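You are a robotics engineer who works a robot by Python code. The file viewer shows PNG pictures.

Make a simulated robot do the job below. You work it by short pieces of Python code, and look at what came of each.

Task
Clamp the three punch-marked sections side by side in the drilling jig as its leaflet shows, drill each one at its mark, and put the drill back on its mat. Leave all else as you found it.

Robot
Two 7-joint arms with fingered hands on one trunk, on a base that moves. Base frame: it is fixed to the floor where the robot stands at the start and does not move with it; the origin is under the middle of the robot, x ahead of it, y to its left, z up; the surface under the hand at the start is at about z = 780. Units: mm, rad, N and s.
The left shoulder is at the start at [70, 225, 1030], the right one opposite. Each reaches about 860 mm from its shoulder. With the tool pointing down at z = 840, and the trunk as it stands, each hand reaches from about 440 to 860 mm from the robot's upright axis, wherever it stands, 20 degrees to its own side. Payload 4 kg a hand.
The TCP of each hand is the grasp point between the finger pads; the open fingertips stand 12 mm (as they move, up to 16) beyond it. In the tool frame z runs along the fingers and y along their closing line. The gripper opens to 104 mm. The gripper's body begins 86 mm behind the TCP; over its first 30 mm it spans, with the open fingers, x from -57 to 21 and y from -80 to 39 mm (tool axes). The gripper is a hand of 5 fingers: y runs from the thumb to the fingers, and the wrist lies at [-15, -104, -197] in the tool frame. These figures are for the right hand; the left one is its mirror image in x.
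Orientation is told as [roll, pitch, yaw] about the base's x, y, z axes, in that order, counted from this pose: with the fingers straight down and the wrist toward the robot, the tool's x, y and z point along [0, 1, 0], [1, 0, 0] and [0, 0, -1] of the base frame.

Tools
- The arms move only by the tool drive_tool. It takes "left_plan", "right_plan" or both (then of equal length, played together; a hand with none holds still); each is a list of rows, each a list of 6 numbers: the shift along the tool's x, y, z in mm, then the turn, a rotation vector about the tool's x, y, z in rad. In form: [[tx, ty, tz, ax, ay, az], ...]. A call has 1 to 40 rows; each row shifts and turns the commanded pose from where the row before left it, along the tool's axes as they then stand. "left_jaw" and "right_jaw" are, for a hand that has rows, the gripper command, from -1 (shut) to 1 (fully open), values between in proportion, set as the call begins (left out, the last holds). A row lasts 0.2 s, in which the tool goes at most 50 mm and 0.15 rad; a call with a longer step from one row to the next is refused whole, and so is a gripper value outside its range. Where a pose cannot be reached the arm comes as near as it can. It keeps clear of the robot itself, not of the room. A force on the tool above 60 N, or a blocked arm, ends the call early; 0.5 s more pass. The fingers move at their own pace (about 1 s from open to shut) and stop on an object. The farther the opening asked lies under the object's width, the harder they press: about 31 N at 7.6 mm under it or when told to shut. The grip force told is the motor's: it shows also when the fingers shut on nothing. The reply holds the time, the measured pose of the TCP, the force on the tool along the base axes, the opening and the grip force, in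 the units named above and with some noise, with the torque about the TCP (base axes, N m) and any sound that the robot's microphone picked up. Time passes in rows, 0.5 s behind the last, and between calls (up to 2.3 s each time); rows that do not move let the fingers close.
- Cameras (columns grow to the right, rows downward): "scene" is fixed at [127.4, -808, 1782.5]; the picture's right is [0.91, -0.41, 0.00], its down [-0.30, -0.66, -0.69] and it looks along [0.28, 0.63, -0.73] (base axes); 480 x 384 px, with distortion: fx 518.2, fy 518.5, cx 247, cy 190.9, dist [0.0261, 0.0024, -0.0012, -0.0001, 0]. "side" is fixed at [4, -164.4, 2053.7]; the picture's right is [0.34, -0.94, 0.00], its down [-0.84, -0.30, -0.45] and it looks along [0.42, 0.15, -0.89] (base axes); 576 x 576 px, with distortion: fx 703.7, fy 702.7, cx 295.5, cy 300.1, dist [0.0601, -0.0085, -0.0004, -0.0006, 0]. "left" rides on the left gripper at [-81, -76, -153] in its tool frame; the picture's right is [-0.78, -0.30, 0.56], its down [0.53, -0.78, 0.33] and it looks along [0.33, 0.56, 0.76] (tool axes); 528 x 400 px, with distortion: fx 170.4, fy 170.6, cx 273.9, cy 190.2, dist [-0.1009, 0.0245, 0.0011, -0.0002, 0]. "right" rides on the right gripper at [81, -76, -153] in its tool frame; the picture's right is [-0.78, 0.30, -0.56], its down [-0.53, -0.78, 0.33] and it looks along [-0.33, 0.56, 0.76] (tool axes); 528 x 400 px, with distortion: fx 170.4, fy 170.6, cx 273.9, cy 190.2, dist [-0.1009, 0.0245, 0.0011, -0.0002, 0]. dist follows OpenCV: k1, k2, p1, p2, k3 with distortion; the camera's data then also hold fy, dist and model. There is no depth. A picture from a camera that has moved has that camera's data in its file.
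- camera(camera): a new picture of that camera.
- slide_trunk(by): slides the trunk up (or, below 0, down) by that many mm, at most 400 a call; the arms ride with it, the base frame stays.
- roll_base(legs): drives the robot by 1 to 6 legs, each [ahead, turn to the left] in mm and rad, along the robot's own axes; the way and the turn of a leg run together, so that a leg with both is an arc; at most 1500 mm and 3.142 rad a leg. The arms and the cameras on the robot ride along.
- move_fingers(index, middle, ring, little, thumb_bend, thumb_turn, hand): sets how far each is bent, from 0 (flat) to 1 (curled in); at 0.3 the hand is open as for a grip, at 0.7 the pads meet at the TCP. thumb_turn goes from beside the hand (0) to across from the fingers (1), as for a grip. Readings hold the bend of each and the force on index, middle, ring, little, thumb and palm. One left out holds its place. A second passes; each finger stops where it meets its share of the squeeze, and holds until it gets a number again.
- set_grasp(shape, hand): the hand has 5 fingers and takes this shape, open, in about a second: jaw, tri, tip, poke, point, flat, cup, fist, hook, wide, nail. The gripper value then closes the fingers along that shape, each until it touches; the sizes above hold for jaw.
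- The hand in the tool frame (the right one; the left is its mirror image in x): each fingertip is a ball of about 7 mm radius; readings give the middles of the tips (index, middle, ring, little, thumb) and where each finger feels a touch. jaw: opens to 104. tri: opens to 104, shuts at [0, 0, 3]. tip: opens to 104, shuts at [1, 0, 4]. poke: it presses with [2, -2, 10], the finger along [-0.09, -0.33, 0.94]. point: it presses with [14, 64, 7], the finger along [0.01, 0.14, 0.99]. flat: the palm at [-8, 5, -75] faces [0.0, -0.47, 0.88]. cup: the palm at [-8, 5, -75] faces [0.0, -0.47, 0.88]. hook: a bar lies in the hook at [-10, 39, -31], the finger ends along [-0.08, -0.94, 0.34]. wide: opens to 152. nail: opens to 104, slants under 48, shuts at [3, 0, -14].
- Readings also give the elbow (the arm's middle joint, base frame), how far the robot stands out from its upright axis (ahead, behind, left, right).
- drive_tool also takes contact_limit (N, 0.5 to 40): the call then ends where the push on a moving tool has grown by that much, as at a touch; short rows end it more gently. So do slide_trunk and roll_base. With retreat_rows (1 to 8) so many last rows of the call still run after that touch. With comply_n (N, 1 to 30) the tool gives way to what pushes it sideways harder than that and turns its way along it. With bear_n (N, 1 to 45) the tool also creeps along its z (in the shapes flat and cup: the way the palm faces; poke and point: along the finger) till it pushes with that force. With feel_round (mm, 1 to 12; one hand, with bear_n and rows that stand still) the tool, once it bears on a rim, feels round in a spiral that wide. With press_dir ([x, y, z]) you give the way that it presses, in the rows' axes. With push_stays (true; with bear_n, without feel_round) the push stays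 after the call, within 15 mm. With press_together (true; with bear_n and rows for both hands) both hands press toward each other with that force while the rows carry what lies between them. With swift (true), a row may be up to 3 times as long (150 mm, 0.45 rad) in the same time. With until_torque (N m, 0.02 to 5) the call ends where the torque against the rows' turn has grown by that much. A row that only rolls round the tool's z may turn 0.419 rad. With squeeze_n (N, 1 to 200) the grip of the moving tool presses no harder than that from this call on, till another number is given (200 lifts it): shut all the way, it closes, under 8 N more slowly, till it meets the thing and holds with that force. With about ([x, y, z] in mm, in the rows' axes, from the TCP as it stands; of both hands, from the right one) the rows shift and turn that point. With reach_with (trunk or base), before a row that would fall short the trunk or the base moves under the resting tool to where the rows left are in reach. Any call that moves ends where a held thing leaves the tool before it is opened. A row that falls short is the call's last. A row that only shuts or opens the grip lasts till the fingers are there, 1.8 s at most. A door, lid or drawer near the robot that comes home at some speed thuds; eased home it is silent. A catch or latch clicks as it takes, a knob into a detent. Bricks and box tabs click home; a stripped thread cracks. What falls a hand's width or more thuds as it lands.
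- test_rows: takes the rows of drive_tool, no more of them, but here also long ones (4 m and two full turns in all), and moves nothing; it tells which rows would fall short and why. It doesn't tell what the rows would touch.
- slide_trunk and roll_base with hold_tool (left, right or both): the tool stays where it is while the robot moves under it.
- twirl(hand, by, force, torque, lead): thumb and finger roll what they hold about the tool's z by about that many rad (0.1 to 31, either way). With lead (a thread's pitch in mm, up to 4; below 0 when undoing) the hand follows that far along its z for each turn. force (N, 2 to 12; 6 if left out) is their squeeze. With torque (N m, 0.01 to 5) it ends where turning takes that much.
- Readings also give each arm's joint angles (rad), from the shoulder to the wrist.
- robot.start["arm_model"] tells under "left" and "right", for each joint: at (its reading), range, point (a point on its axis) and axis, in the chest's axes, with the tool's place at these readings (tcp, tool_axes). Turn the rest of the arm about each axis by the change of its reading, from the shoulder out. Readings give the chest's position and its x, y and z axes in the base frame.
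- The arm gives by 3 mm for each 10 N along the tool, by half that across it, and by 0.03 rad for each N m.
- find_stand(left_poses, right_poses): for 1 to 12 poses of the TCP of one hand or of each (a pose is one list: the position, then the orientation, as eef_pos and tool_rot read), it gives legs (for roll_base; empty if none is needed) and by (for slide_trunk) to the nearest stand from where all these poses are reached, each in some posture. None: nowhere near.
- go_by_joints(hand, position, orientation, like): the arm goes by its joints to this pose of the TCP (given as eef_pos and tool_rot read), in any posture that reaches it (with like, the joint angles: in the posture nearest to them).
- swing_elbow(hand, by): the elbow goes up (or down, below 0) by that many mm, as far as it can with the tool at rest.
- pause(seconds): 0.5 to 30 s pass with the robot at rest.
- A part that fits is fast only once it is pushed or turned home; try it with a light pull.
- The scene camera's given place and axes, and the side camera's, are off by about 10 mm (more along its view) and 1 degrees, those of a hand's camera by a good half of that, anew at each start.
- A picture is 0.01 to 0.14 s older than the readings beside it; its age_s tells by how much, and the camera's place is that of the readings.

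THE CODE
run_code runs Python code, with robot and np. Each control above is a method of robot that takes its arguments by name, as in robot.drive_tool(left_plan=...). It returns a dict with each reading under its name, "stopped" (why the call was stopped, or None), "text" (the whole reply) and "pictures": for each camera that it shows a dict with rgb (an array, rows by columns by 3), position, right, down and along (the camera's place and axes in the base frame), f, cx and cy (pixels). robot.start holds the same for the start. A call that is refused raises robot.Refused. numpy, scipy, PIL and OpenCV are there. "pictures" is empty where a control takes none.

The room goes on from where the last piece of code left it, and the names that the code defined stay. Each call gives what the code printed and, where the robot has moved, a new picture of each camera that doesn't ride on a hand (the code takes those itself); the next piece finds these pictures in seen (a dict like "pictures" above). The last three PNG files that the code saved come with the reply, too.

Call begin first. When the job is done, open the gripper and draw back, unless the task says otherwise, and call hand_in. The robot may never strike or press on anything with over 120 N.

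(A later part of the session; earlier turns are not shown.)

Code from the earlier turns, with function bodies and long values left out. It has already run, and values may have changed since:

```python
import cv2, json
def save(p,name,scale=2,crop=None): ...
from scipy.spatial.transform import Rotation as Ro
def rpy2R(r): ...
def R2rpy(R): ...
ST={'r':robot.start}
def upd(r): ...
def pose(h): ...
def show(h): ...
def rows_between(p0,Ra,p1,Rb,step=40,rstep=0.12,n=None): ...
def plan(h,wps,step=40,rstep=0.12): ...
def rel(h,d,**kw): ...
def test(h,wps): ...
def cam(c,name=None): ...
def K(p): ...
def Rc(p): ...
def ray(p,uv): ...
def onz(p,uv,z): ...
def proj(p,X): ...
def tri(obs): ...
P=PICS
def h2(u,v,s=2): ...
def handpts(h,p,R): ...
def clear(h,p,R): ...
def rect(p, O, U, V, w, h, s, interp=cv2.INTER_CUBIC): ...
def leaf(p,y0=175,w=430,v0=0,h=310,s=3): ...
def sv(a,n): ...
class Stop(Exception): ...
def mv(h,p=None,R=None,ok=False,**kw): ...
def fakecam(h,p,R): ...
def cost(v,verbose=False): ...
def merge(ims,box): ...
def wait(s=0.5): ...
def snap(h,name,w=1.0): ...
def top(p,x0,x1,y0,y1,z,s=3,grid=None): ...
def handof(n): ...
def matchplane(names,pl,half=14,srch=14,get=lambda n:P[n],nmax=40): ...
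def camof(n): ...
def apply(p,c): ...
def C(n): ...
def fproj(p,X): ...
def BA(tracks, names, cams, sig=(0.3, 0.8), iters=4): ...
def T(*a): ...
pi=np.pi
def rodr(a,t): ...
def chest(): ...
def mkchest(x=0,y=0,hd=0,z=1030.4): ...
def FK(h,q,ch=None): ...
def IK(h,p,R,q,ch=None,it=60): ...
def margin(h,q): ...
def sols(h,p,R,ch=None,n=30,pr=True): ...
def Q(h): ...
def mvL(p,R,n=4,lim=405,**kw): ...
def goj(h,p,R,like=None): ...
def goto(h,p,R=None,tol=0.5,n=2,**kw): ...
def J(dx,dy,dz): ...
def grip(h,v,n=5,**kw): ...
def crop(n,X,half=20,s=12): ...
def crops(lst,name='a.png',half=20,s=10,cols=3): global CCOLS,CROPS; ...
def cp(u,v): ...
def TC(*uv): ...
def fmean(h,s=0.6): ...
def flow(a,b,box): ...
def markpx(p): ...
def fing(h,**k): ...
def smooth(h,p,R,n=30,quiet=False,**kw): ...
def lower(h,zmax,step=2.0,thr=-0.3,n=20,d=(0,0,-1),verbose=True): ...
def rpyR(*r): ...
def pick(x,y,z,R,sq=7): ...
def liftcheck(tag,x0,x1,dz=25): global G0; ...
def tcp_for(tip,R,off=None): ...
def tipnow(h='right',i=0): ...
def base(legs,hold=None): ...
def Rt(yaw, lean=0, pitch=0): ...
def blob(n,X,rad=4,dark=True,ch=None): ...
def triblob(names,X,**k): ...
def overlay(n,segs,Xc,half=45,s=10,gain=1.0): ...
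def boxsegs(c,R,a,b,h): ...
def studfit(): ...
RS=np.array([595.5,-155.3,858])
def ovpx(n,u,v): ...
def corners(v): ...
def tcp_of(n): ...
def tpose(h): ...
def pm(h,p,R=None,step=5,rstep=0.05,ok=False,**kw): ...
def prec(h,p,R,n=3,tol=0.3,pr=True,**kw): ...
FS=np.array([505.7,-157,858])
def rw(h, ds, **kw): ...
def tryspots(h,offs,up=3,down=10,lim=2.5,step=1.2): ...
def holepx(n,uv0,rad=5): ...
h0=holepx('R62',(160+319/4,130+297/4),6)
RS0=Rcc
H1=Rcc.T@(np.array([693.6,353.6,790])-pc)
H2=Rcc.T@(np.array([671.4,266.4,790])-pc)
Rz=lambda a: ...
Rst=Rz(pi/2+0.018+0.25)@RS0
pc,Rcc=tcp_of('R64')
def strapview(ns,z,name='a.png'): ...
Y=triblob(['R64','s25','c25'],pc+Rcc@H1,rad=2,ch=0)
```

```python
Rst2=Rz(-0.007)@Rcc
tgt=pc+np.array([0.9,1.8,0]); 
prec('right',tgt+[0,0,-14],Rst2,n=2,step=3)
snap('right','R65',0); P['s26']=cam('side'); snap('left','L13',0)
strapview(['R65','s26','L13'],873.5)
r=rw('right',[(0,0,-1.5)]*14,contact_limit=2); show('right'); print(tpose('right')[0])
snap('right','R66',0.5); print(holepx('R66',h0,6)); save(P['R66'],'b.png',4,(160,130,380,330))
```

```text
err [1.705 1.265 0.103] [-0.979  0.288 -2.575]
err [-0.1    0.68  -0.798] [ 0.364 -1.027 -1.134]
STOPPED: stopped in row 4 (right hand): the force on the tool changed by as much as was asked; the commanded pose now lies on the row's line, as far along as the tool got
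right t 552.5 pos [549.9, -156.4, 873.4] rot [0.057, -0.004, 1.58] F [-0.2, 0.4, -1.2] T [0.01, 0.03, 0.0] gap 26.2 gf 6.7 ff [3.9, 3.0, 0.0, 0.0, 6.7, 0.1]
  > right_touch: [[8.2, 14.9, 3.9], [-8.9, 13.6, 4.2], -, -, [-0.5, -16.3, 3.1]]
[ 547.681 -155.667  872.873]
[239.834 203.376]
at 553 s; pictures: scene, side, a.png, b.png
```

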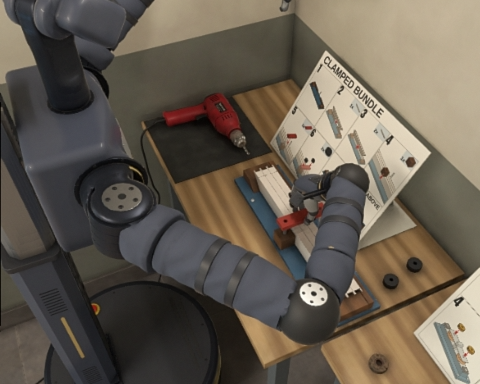

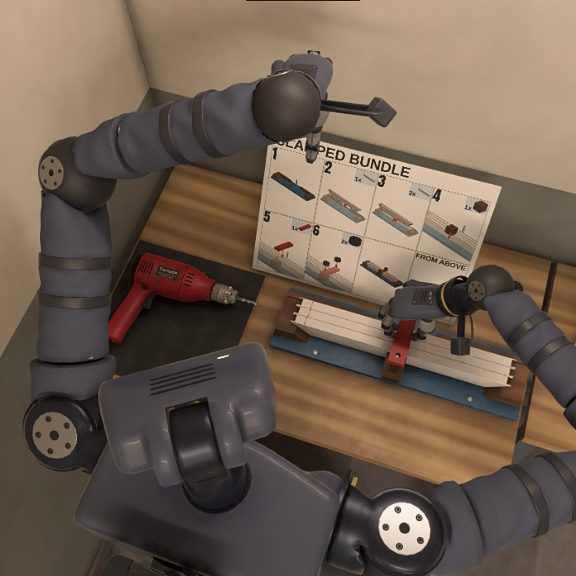

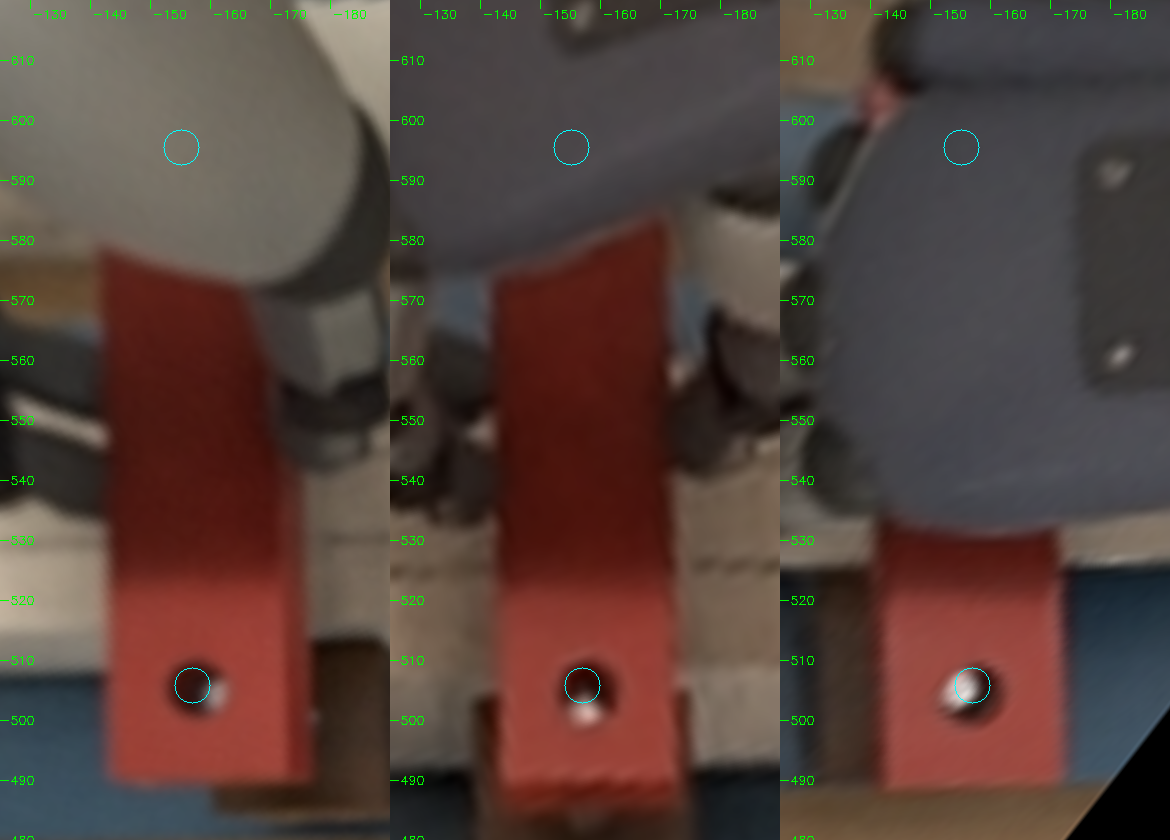

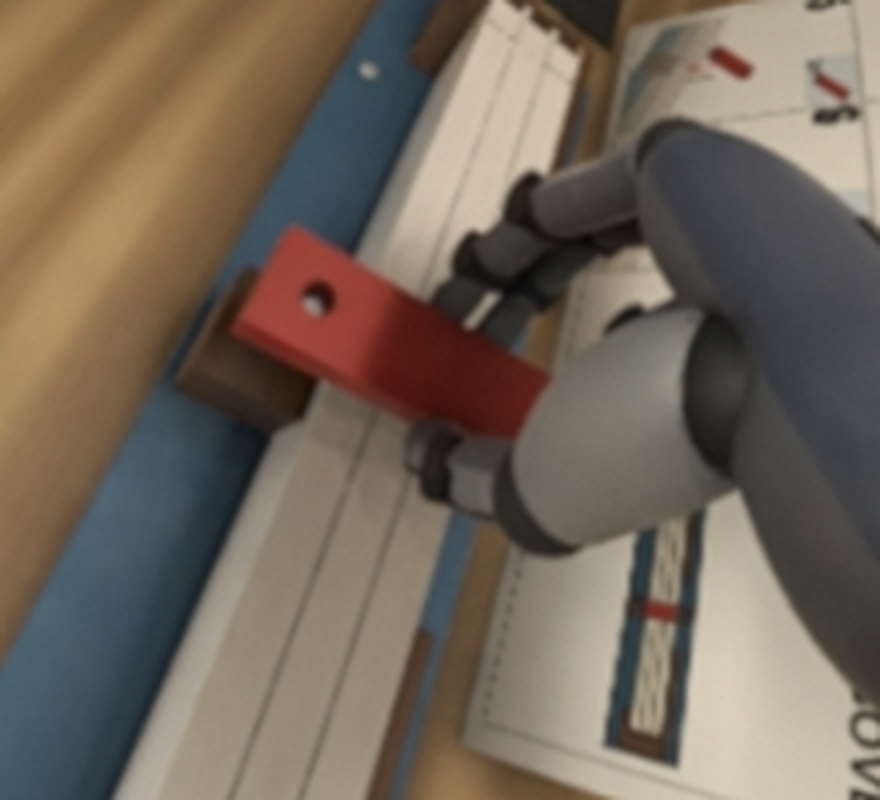

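```python
P['s27']=cam('side'); snap('left','L14',0); snap('right','R66',0)
print(tcp_of('R66')[0],pose('right')[0],fmean('right',1.5))
strapview(['R66','s27','L14'],870.5)
crops([('s27',FS),('L14',FS),('R66',FS)],name='b.png',half=14,s=14)
```

```text
[ 547.573 -156.024  872.886] [ 549.8 -156.8  873.4] [0.35 1.82 0.19]
at 554 s; pictures: scene, side, a.png, b.png
```

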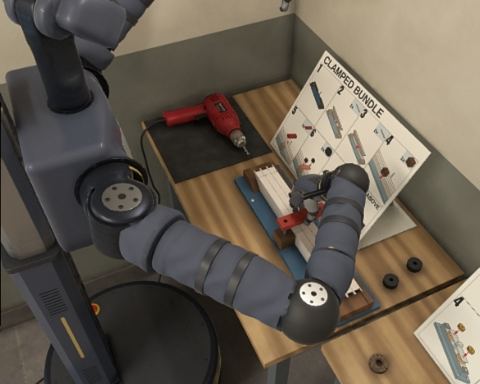

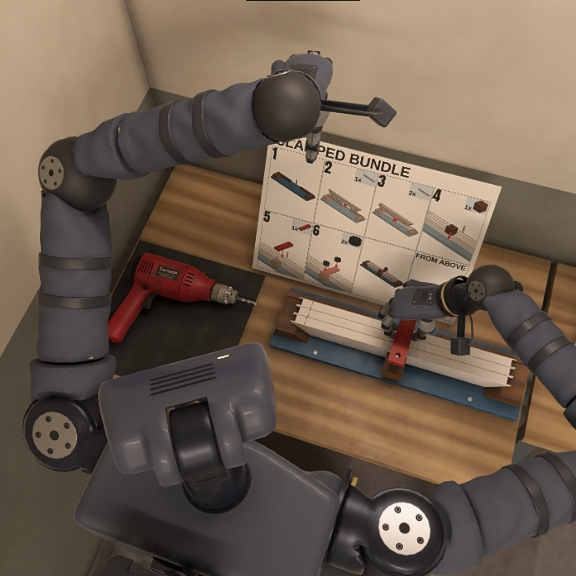

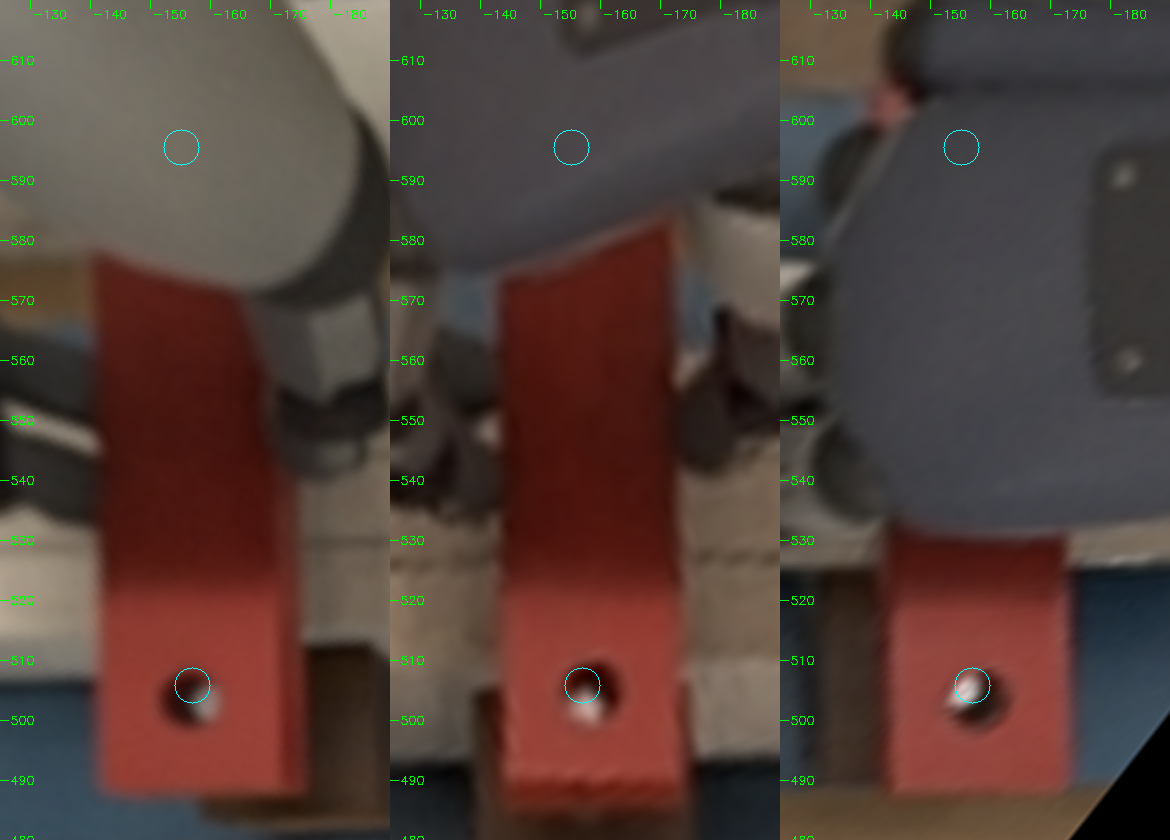

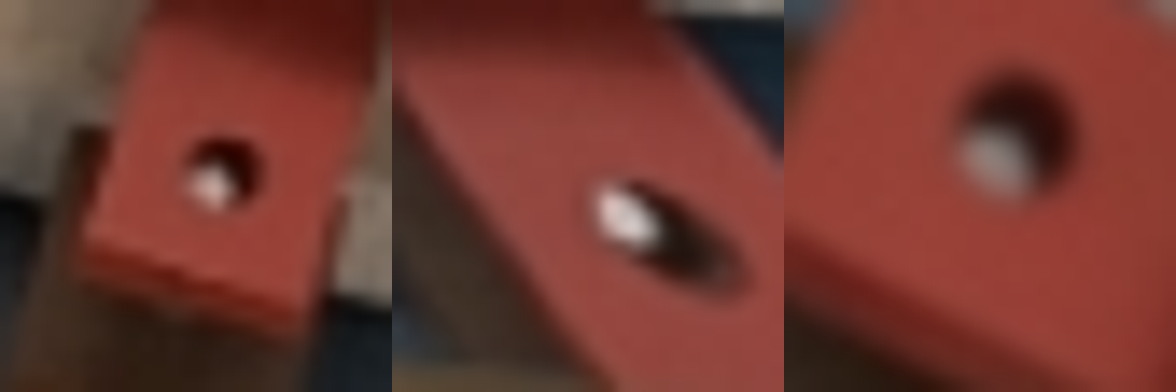

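```python
rw('right',[(0.5,0.7,1.0),(0.8,0.6,0),(0,0,0)]); print(fmean('right',1.0))
r=rw('right',[(0,0,-1.2)]*12,contact_limit=2.5,comply_n=1.5); show('right'); print(fmean('right',1.0))
snap('right','R67',0); print(holepx('R67',h0,6),tcp_of('R67')[0]); save(P['R67'],'b.png',4,(160,130,380,330))
```

```text
[-0.03  0.06 -1.06]
right t 559.0 pos [550.5, -156.5, 859.2] rot [0.058, -0.003, 1.58] F [0.0, 0.4, -0.7] T [0.03, 0.01, 0.0] gap 24.6 gf 7.5 ff [3.5, 3.2, 0.1, 0.0, 6.5, 0.0]
  > right_touch: [[8.9, 14.6, 4.1], [-9.2, 15.4, 3.9], -, -, [0.4, -15.3, 2.8]]
[ 0.1  -0.07 -1.24]
[238.923 204.291] [ 550.257 -156.205  859.143]
at 560 s; pictures: scene, side, b.png
```

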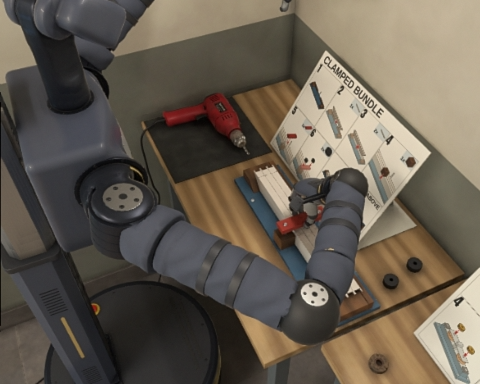

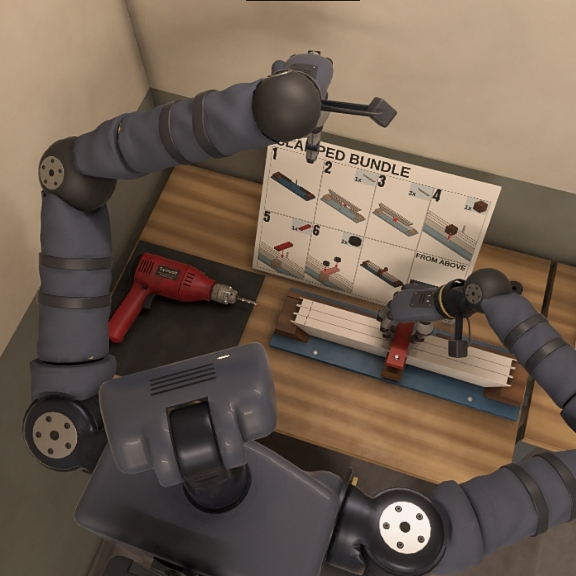

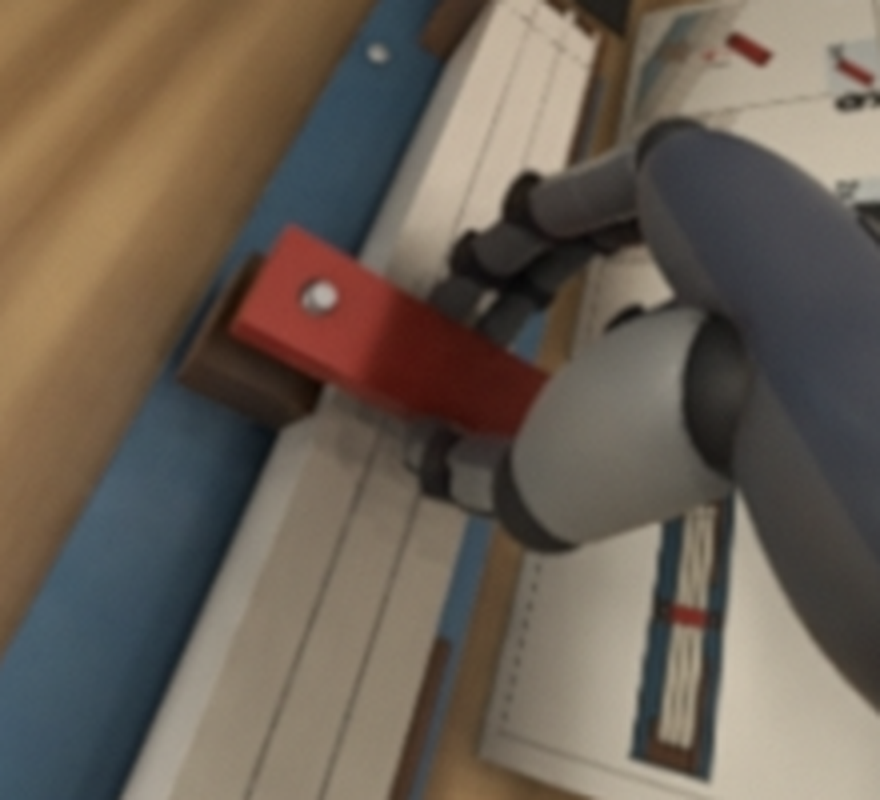

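```python
r=rw('right',[(0,0,-1.2)]*15,contact_limit=2.5,comply_n=1.5); show('right'); print(fmean('right',1.0))
rw('right',[(0,0,0.6)])
grip('right',-0.15,5)
rw('right',[(0,0,10)]*6,contact_limit=4)
mv('right',(620,-330,930),Rt(0.6,0))
snap('right','R68'); P['s28']=cam('side'); snap('left','L15',0); P['c28']=cam('scene')
strapview(['R68','s28','L15'],842)
save(P['R68'],'b.png',2)
```

```text
STOPPED: stopped in row 15 (right hand): the force on the tool changed by as much as was asked; the commanded pose now lies on the row's line, as far along as the tool got
right t 563.3 pos [552.2, -156.2, 845.3] rot [0.058, -0.003, 1.581] F [-0.5, 0.3, 0.8] T [0.01, -0.03, -0.01] gap 24.6 gf 7.1 ff [3.5, 3.4, 0.0, 0.1, 6.9, 0.0]
  > right_touch: [[8.8, 13.8, 4.3], [-8.4, 15.2, 4.3], -, -, [0.6, -15.0, 3.2]]
[-0.31 -0.17  0.31]
right t 566.8 pos [552.4, -156.4, 845.6] rot [0.058, -0.003, 1.581] F [0.5, 0.3, -0.7] T [0.0, 0.0, 0.0] gap 42.8 gf 0.1 ff [0.0, 0.1, 0.1, 0.0, 0.0, 0.0]
[0.53, 0.53, 0.95, 0.97, 0.54, 1.0] [[8.7, 28.8, 4.1], [-7.7, 29.8, 4.1], [-25.3, -7.5, -55.6], [-36.3, -8.4, -62.4], [-0.3, -30.1, 4.1]]
right t 572.0 pos [621.2, -328.9, 931.2] rot [0.001, -0.001, 0.595] F [-0.3, 0.7, 0.4] T [0.02, -0.03, -0.04] gap 43.0 gf 0.1 ff [0.1, 0.0, 0.0, 0.0, 0.0, 0.0]
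at 573 s; pictures: scene, side, a.png, b.png
```

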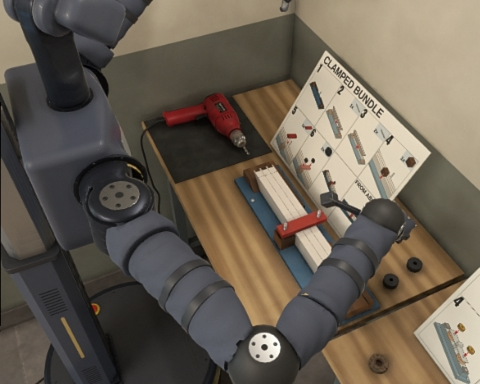

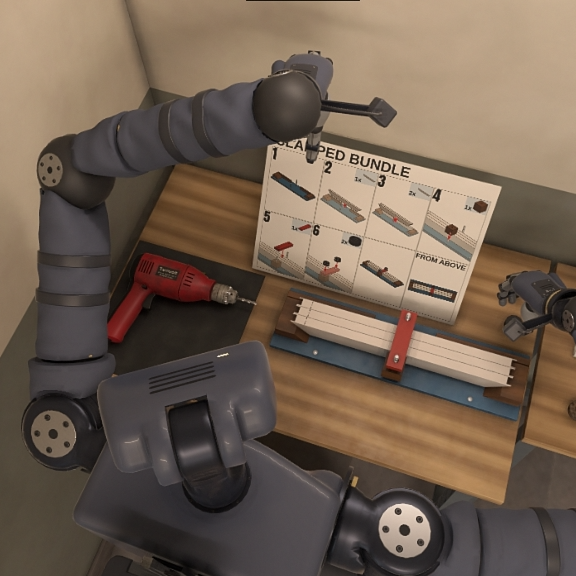

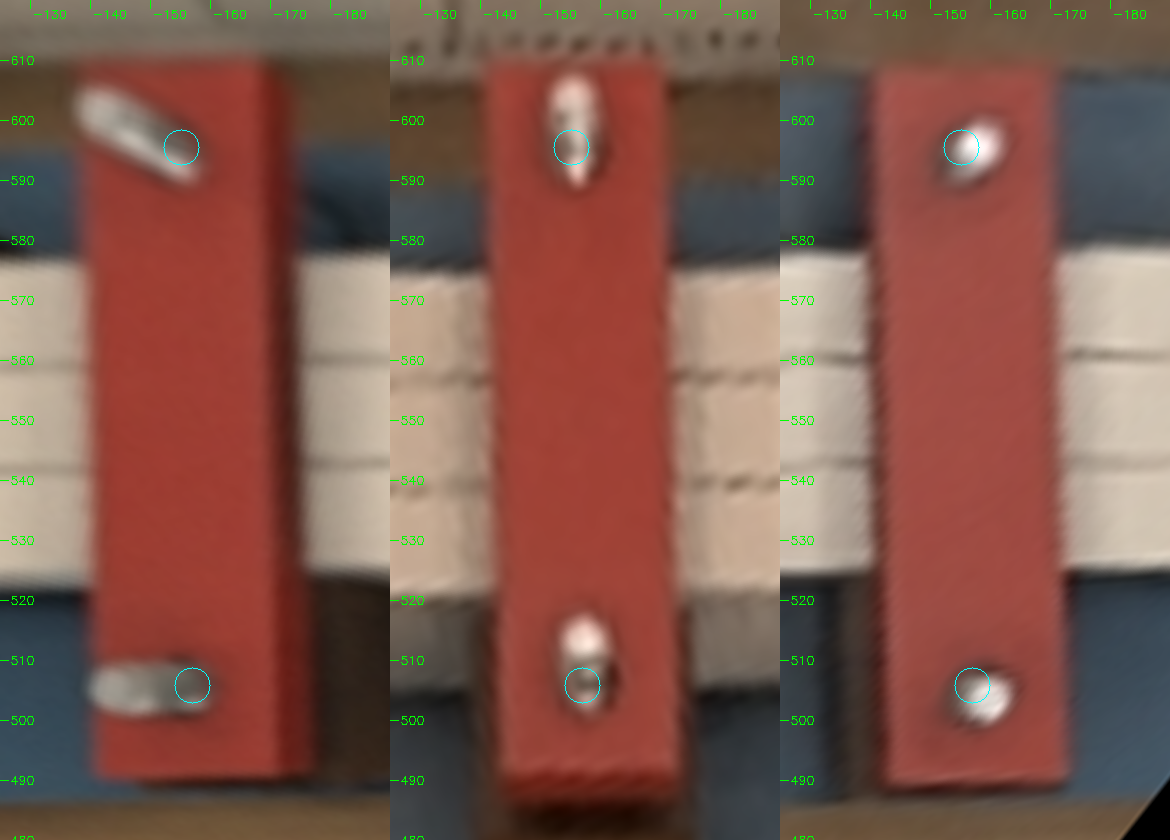

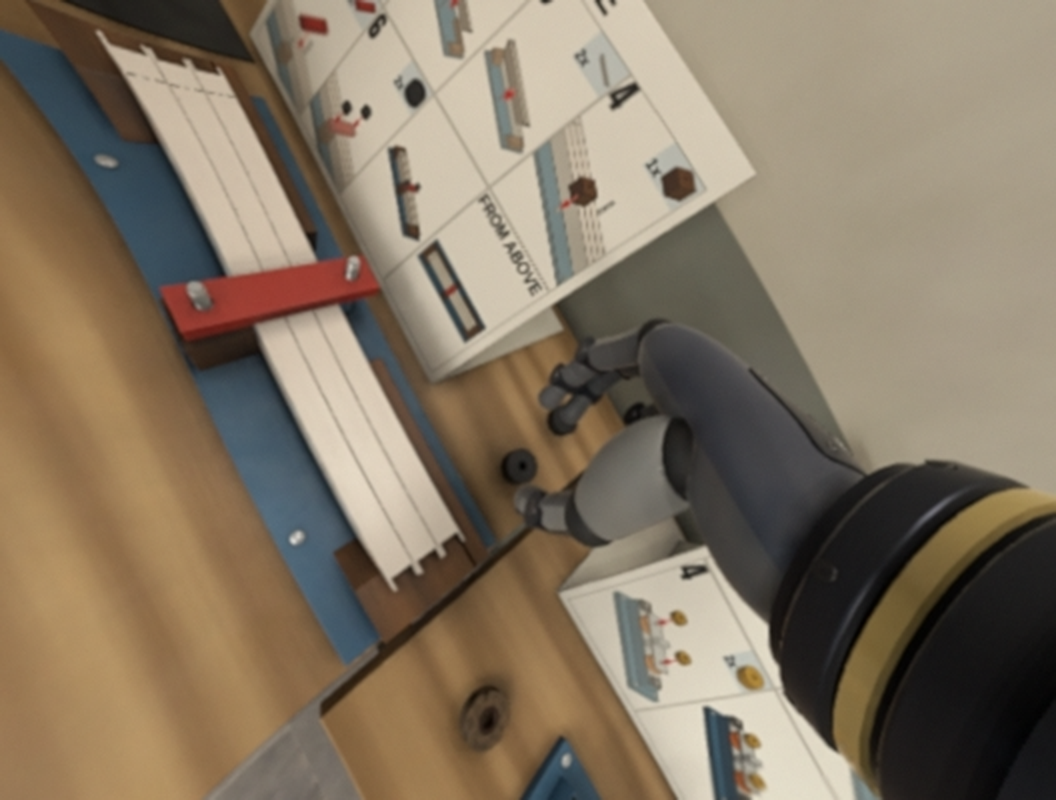

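```python
N1=triblob(['L0','L1','L2','r2','r3','s22','R68'],(672,-352,796),rad=2); N2=triblob(['L0','L1','L2','r2','r3','s22'],(752,-338,796),rad=2)
sv(np.hstack([np.clip(top(C(n),640,790,-385,-305,796,4.3,10)*2.0,0,255).astype(np.uint8) for n in('L0','L1','s22','R68')]),'a.png')
```

```text
[ 673.  -350.9  798.3] [(0.8, -0.0), (0.1, -0.0), (0.1, 0.5), (-0.1, -0.3), (0.2, -0.3), (-0.3, -0.0), (0.4, 0.6)]
[ 748.1 -336.2  797.9] [(0.5, 0.1), (0.1, -0.2), (0.2, 0.3), (-0.0, -0.3), (0.3, -0.2), (-0.1, -0.0)]
at 573 s; pictures: a.png
```

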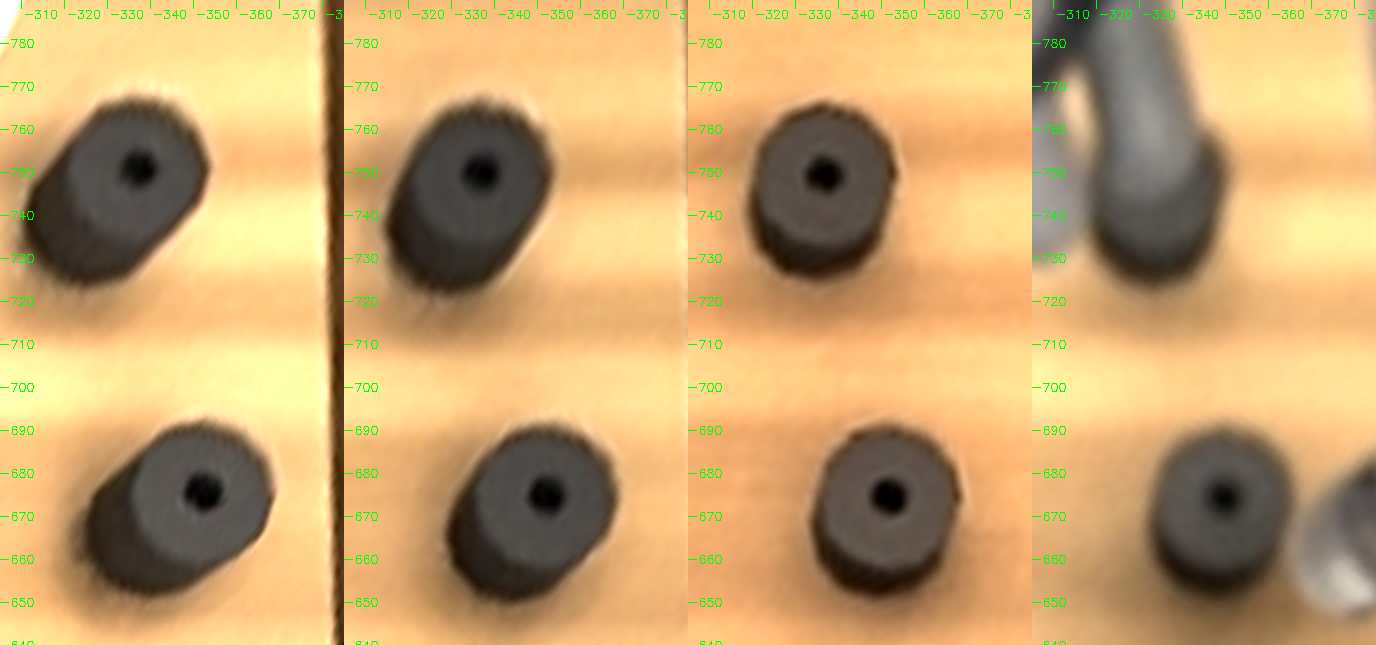

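```python
Rn=Rt(0.6,0)
mv('right',(673,-351,830),Rn,jaw=-0.1,step=20)
snap('right','R69'); print(onz(C('R69'),blob('R69',(673,-351,798),rad=2),798),tcp_of('R69')[0],pose('right')[0])
prec('right',np.array([673,-351,810.]),Rn,n=2)
r=pm('right',(673,-351,794.5),Rn,step=3,contact_limit=3)
grip('right',-1,10,squeeze_n=8)
snap('right','R70',0.5); save(P['R70'],'a.png',6,(220,160,350,290)); print(tcp_of('R70')[0],pose('right')[0])
```

```text
right t 574.7 pos [671.8, -352.7, 830.3] rot [0.002, 0.0, 0.598] F [-0.1, 0.2, -1.0] T [0.0, 0.03, 0.02] gap 44.5 gf 0.1 ff [0.0, 0.0, 0.0, 0.1, 0.1, 0.0]
[ 673.898 -351.017  798.   ] [ 672.417 -352.464  828.651] [ 671.8 -352.9  830.5]
err [-1.682 -0.633  0.712] [-0.271  1.411  6.862]
err [ 1.709  0.617 -0.266] [-2.714 -9.189 -2.983]
right t 583.5 pos [672.3, -352.6, 793.8] rot [0.002, -0.001, 0.598] F [-0.5, 0.4, 0.5] T [0.0, 0.01, -0.02] gap 27.5 gf 8.4 ff [3.9, 4.0, 0.0, 0.1, 7.5, 0.1]
  > right_touch: [[5.6, 16.0, 3.8], [-6.2, 15.4, 4.1], -, -, [0.7, -16.7, 3.2]]
[0.6, 0.6, 1.0, 1.0, 0.59, 1.0] [[9.0, 18.7, 3.8], [-7.6, 20.1, 3.4], [-24.7, -5.3, -64.5], [-37.1, -5.8, -70.3], [-0.3, -22.6, 3.0]]
[ 672.248 -352.29   793.99 ] [ 672.3 -352.6  793.8]
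at 584 s; pictures: scene, side, a.png
```

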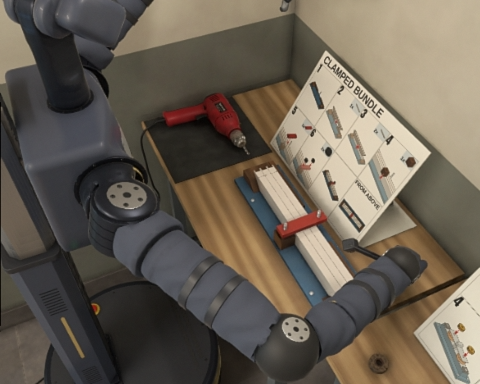

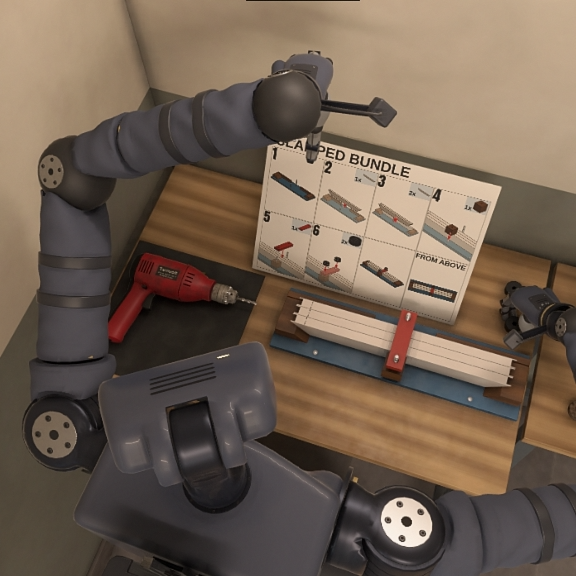

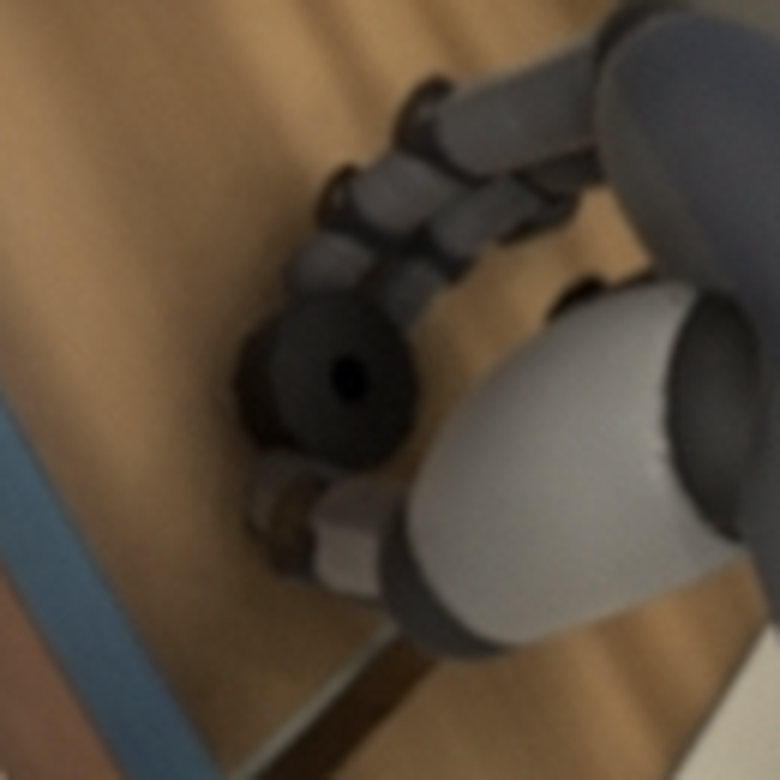

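```python
def nutT(n,z):
    pc,Rcc=tcp_of(n); uv=blob(n,pc+Rcc@np.array([0,0,-4.]),rad=3); return Rcc.T@(onz(C(n),uv,z)-pc),uv
Nt,uvn=nutT('R70',798); print(Nt,uvn)
FS=np.array([505.3,-157.3,859.5]); RS=np.array([594.8,-155.7,859.5])
Rm=Rt(1.6,0)
smooth('right',(660,-345,885),None,10,quiet=True)
smooth('right',(505.3,-157.3,890),Rm,22)
smooth('right',(505.3,-157.3,880),Rm,5)
def circ(c,r,col=(0,255,0),n=16): 
    a=np.linspace(0,2*np.pi,n+1); q=np.c_[np.cos(a)*r,np.sin(a)*r,0*a]+c; return [(q[i],q[i+1],col) for i in range(n)]
def nutview(S,tag):
    snap('right','R'+tag,1); P['s'+tag]=cam('side'); P['c'+tag]=cam('scene'); pc,Rcc=tcp_of('R'+tag); c=pc+Rcc@Nt; print('nut top',c,pose('right')[0],blob('R'+tag,c,rad=3))
    segs=circ(c,16.5)+circ(c-[0,0,18],16.5)+circ(S,3.8,(255,0,0))+circ(S-[0,0,17.5],3.8,(255,0,0))+circ(c-[0,0,18],3.8,(0,255,255))
    sv(np.hstack([overlay('R'+tag,segs,S+[0,0,12],half=35,s=8,gain=1.5),overlay('s'+tag,segs,S+[0,0,12],half=20,s=14,gain=1.5)]),'a.png')
nutview(FS,'71')
```

```text
[-1.62  -0.036 -4.009] [277.975 222.876]
right t 591.0 pos [505.5, -157.9, 889.0] rot [-0.004, 0.005, 1.599] F [-0.2, 1.0, 0.0] T [-0.04, 0.01, 0.03] gap 27.5 gf 8.1 ff [4.0, 4.0, 0.1, 0.0, 7.3, 0.0]
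  > right_touch: [[5.8, 14.5, 3.9], [-5.1, 15.2, 4.2], -, -, [1.1, -16.8, 3.3]]
right t 592.2 pos [505.0, -157.9, 878.7] rot [0.005, 0.0, 1.601] F [0.5, 0.5, -0.8] T [0.0, 0.01, -0.03] gap 27.5 gf 7.9 ff [3.9, 4.0, 0.0, 0.1, 7.4, 0.0]
  > right_touch: [[6.1, 15.0, 3.3], [-6.6, 15.1, 4.6], -, -, [-0.2, -17.4, 2.3]]
nut top [ 505.88  -157.135  884.147] [ 505.  -157.7  878.8] [277.232 222.594]
at 593 s; pictures: scene, side, a.png
```

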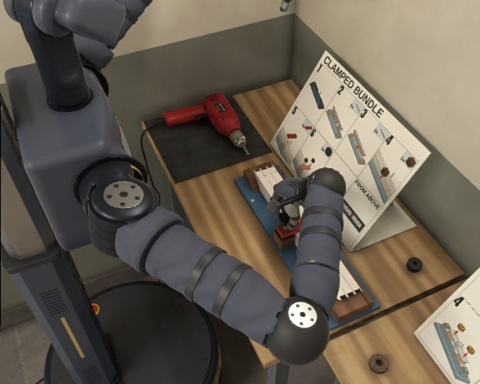

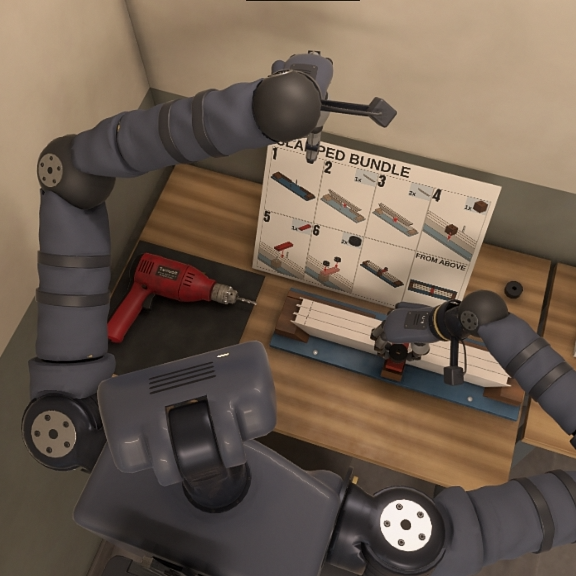

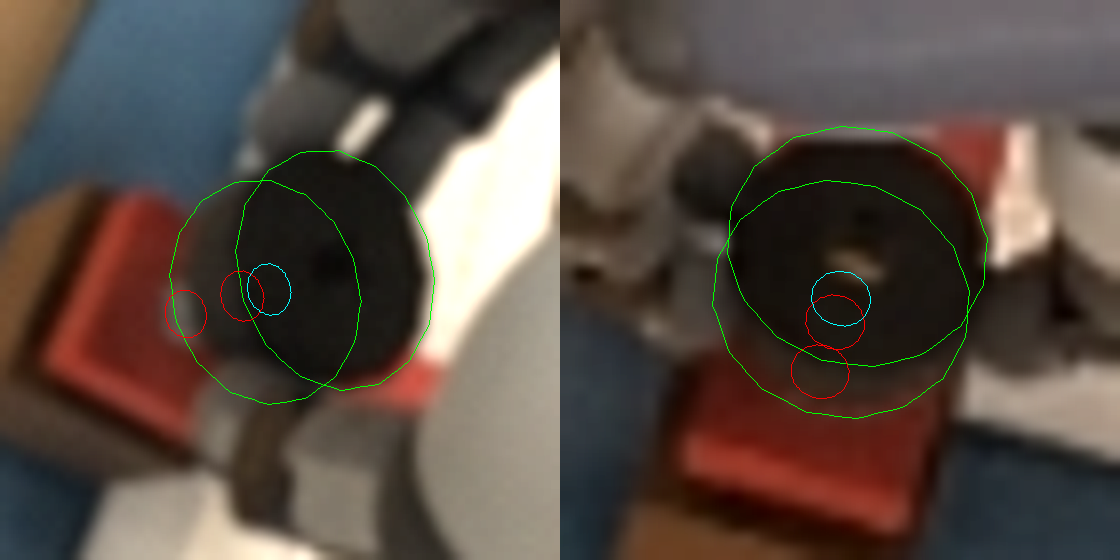

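```python
r=rw('right',[(0,0,-1)]*14,contact_limit=2.5); show('right'); print(tpose('right')[0],fmean('right',1))
r=upd(robot.drive_tool(right_plan=[[0]*6]*8,bear_n=3,comply_n=1)); show('right'); print(tpose('right')[0],r['text'][-400:])
nutview(FS,'72')
```

```text
right t 596.5 pos [504.8, -156.6, 864.2] rot [0.004, 0.002, 1.606] F [0.0, 0.4, 0.0] T [0.0, -0.02, 0.0] gap 26.9 gf 8.2 ff [4.0, 3.9, 0.1, 0.0, 7.3, 0.0]
  > right_touch: [[4.8, 16.3, 3.9], [-5.9, 14.4, 4.4], -, -, [1.0, -16.7, 2.8]]
[ 504.993 -157.068  865.157] [-0.06 -0.06 -0.3 ]
right t 599.3 pos [505.3, -156.4, 859.8] rot [0.004, 0.0, 1.606] F [-0.9, 0.1, 3.5] T [0.02, -0.01, 0.0] gap 27.4 gf 7.6 ff [4.5, 4.3, 0.0, 0.1, 7.8, 0.0]
  > right_touch: [[5.8, 15.7, 4.3], [-5.6, 14.4, 3.7], -, -, [1.9, -16.5, 2.8]]
[ 503.605 -157.566  861.867]  -1.532, 2.025, 1.848, -0.983, -0.791]
right_elbow: [332.7, -507.5, 1090.5]
right joints allow a turn about the tool's z of: [2.967, -2.793]
trunk travel left (down, up): [-625.0, 315.0]
robot x, y, heading: [91.7, -0.5, -0.005]
stands out: [609.0, 270.0, 370.0, 571.0]
chest position: [90.3, -0.4, 1129.4]
chest axes: [[1.0, -0.0022, 0.0001], [0.0022, 1.0, 0.0], [-0.0001, 0.0, 1.0]]
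stops so far: 1
nut top [ 505.237 -157.544  865.872] [ 505.3 -156.4  859.7] [278.783 222.389]
at 600 s; pictures: scene, side, a.png
```

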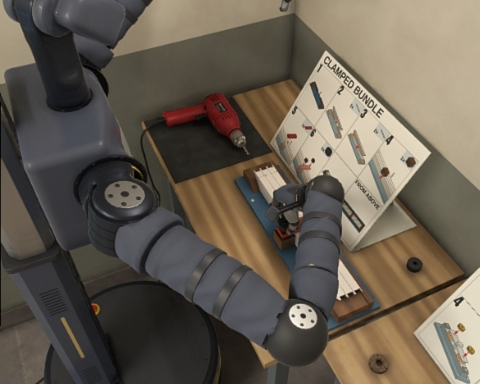

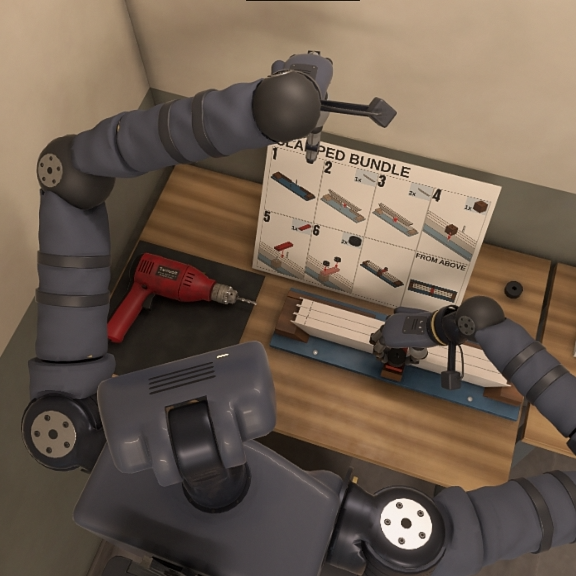

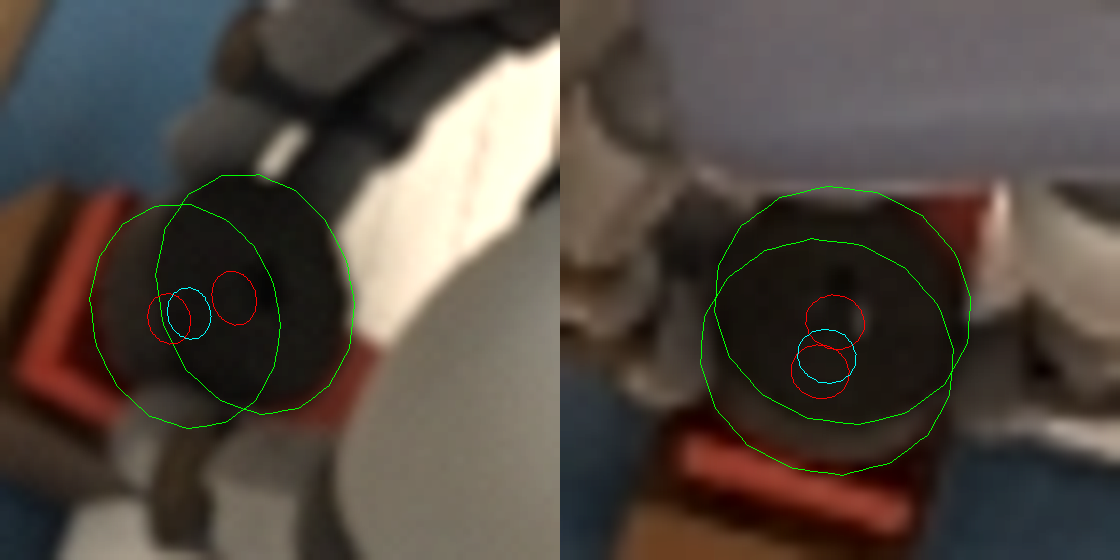

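```python
def turnz(a,n,**kw):
    r=upd(robot.drive_tool(right_plan=[[0,0,0,0,0,a/n]]*n,**kw)); show('right'); return r
r=turnz(2.0,16,bear_n=3,comply_n=2,until_torque=0.15); print(tpose('right')[0],Q('right'))
print(r['text'][-200:])
nutview(FS,'73')
```

```text
right t 603.9 pos [506.7, -157.2, 859.2] rot [0.005, 0.004, -0.396] F [0.3, 0.2, 3.3] T [0.03, 0.01, 0.05] gap 26.2 gf 8.5 ff [4.1, 3.9, 0.0, 0.1, 7.6, 0.0]
  > right_touch: [[6.0, 14.4, 4.3], [-6.7, 15.0, 3.9], -, -, [0.9, -17.4, 3.2]]
[ 506.78  -157.92   860.837] [ 1.133  0.763 -1.41   2.393  0.623 -1.911  1.831]
: [91.7, -0.5, -0.005]
stands out: [610.0, 270.0, 370.0, 506.0]
chest position: [90.8, 0.1, 1129.4]
chest axes: [[1.0, -0.0023, -0.0003], [0.0023, 1.0, -0.0005], [0.0003, 0.0005, 1.0]]
stops so far: 1
nut top [ 506.071 -159.476  864.787] [ 506.7 -157.3  859.1] [278.63  222.398]
at 605 s; pictures: scene, side, a.png
```

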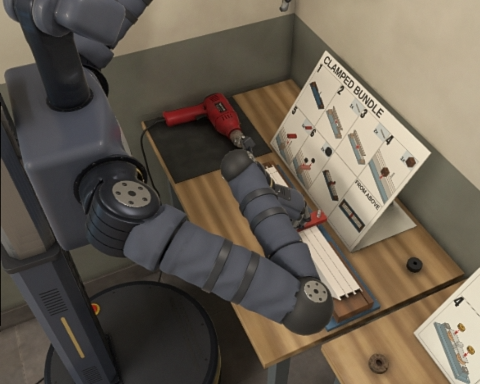

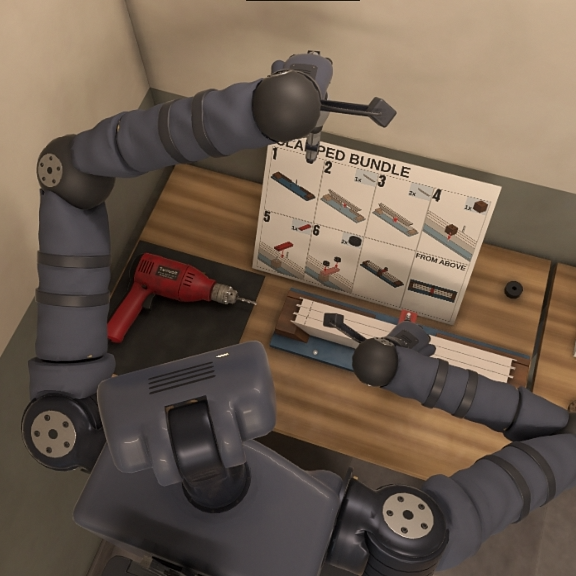

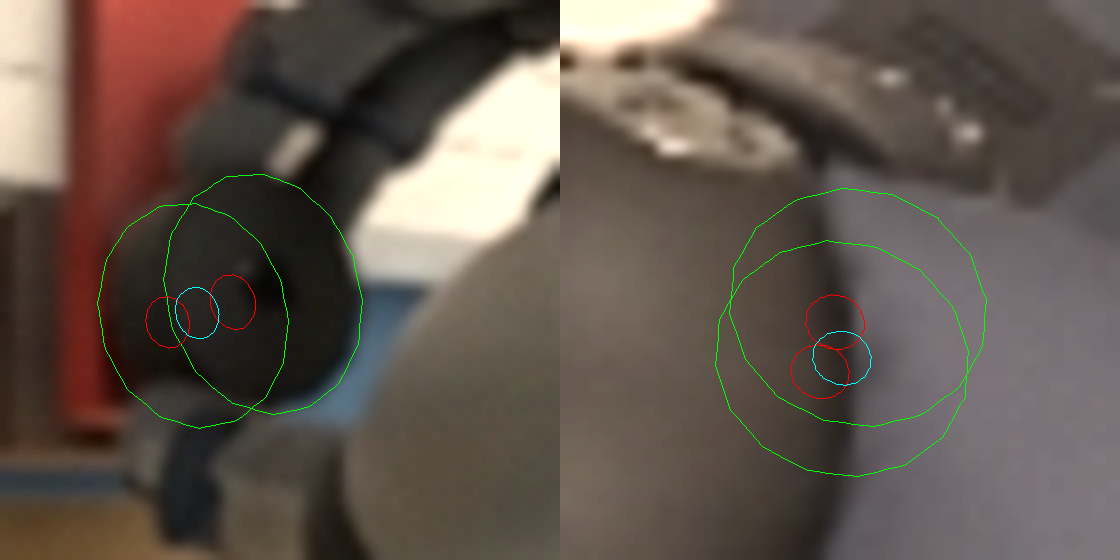

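```python
def stroke(S,yaw0=2.3,ang=2.6,sq=8,tq=0.12,bear=2.5,z=None):
    r=upd(robot.drive_tool(right_plan=[[0]*6]*3,right_jaw=-0.15))
    zz=pose('right')[0][2] if z is None else z
    p0,Ra=pose('right'); y0=R2rpy(Ra)[2]; mid=(y0+yaw0)/2
    rows=plan('right',[((S[0],S[1],zz+1),Rt(mid,0)),((S[0],S[1],zz+0.5),Rt(yaw0,0))],step=10,rstep=0.14)
    r=upd(robot.drive_tool(right_plan=rows))
    if r['stopped']: raise Stop(r['stopped'])
    r=upd(robot.drive_tool(right_plan=[[0]*6]*6,right_jaw=-1,squeeze_n=sq))
    n=int(np.ceil(ang/0.14)); kw=dict(comply_n=2,until_torque=tq)
    if bear: kw['bear_n']=bear
    r=upd(robot.drive_tool(right_plan=[[0,0,0,0,0,ang/n]]*n,**kw))
    y1=r['right_tool_rot'][2]; print('turned %.2f'%(yaw0-y1),r['right_eef_pos'],tpose('right')[0].round(1),r['right_force'],r['right_torque'],r['right_finger forces'],[l for l in r['text'].split('\n') if 'sound' in l or 'heard' in l or 'reach' in l])
    return r
for i in range(2): stroke(FS)
r=rw('right',[(0,0,0.8)]*5,contact_limit=3.5); show('right')
```

```text
turned 2.60 [505.7, -158.0, 857.7] [ 506.5 -158.4  859. ] [-0.2, 0.4, 2.8] [-0.01, 0.05, 0.01] [4.8, 4.0, 0.0, 0.0, 8.2, 0.1] []
turned 2.59 [505.9, -157.5, 855.7] [ 505.8 -157.7  855.2] [-1.6, 0.0, 3.8] [-0.03, -0.02, 0.05] [6.8, 4.1, 0.0, 0.1, 8.7, 0.0] []
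right t 631.7 pos [505.8, -156.4, 856.5] rot [0.007, 0.007, -0.299] F [-0.9, -1.7, 0.3] T [-0.02, -0.01, 0.04] gap 26.3 gf 8.3 ff [3.9, 4.0, 0.0, 0.0, 7.6, 0.1]
  > right_touch: [[5.9, 15.4, 3.3], [-7.1, 14.5, 2.9], -, -, [0.0, -16.4, 2.9]]
at 632 s; pictures: scene, side
```

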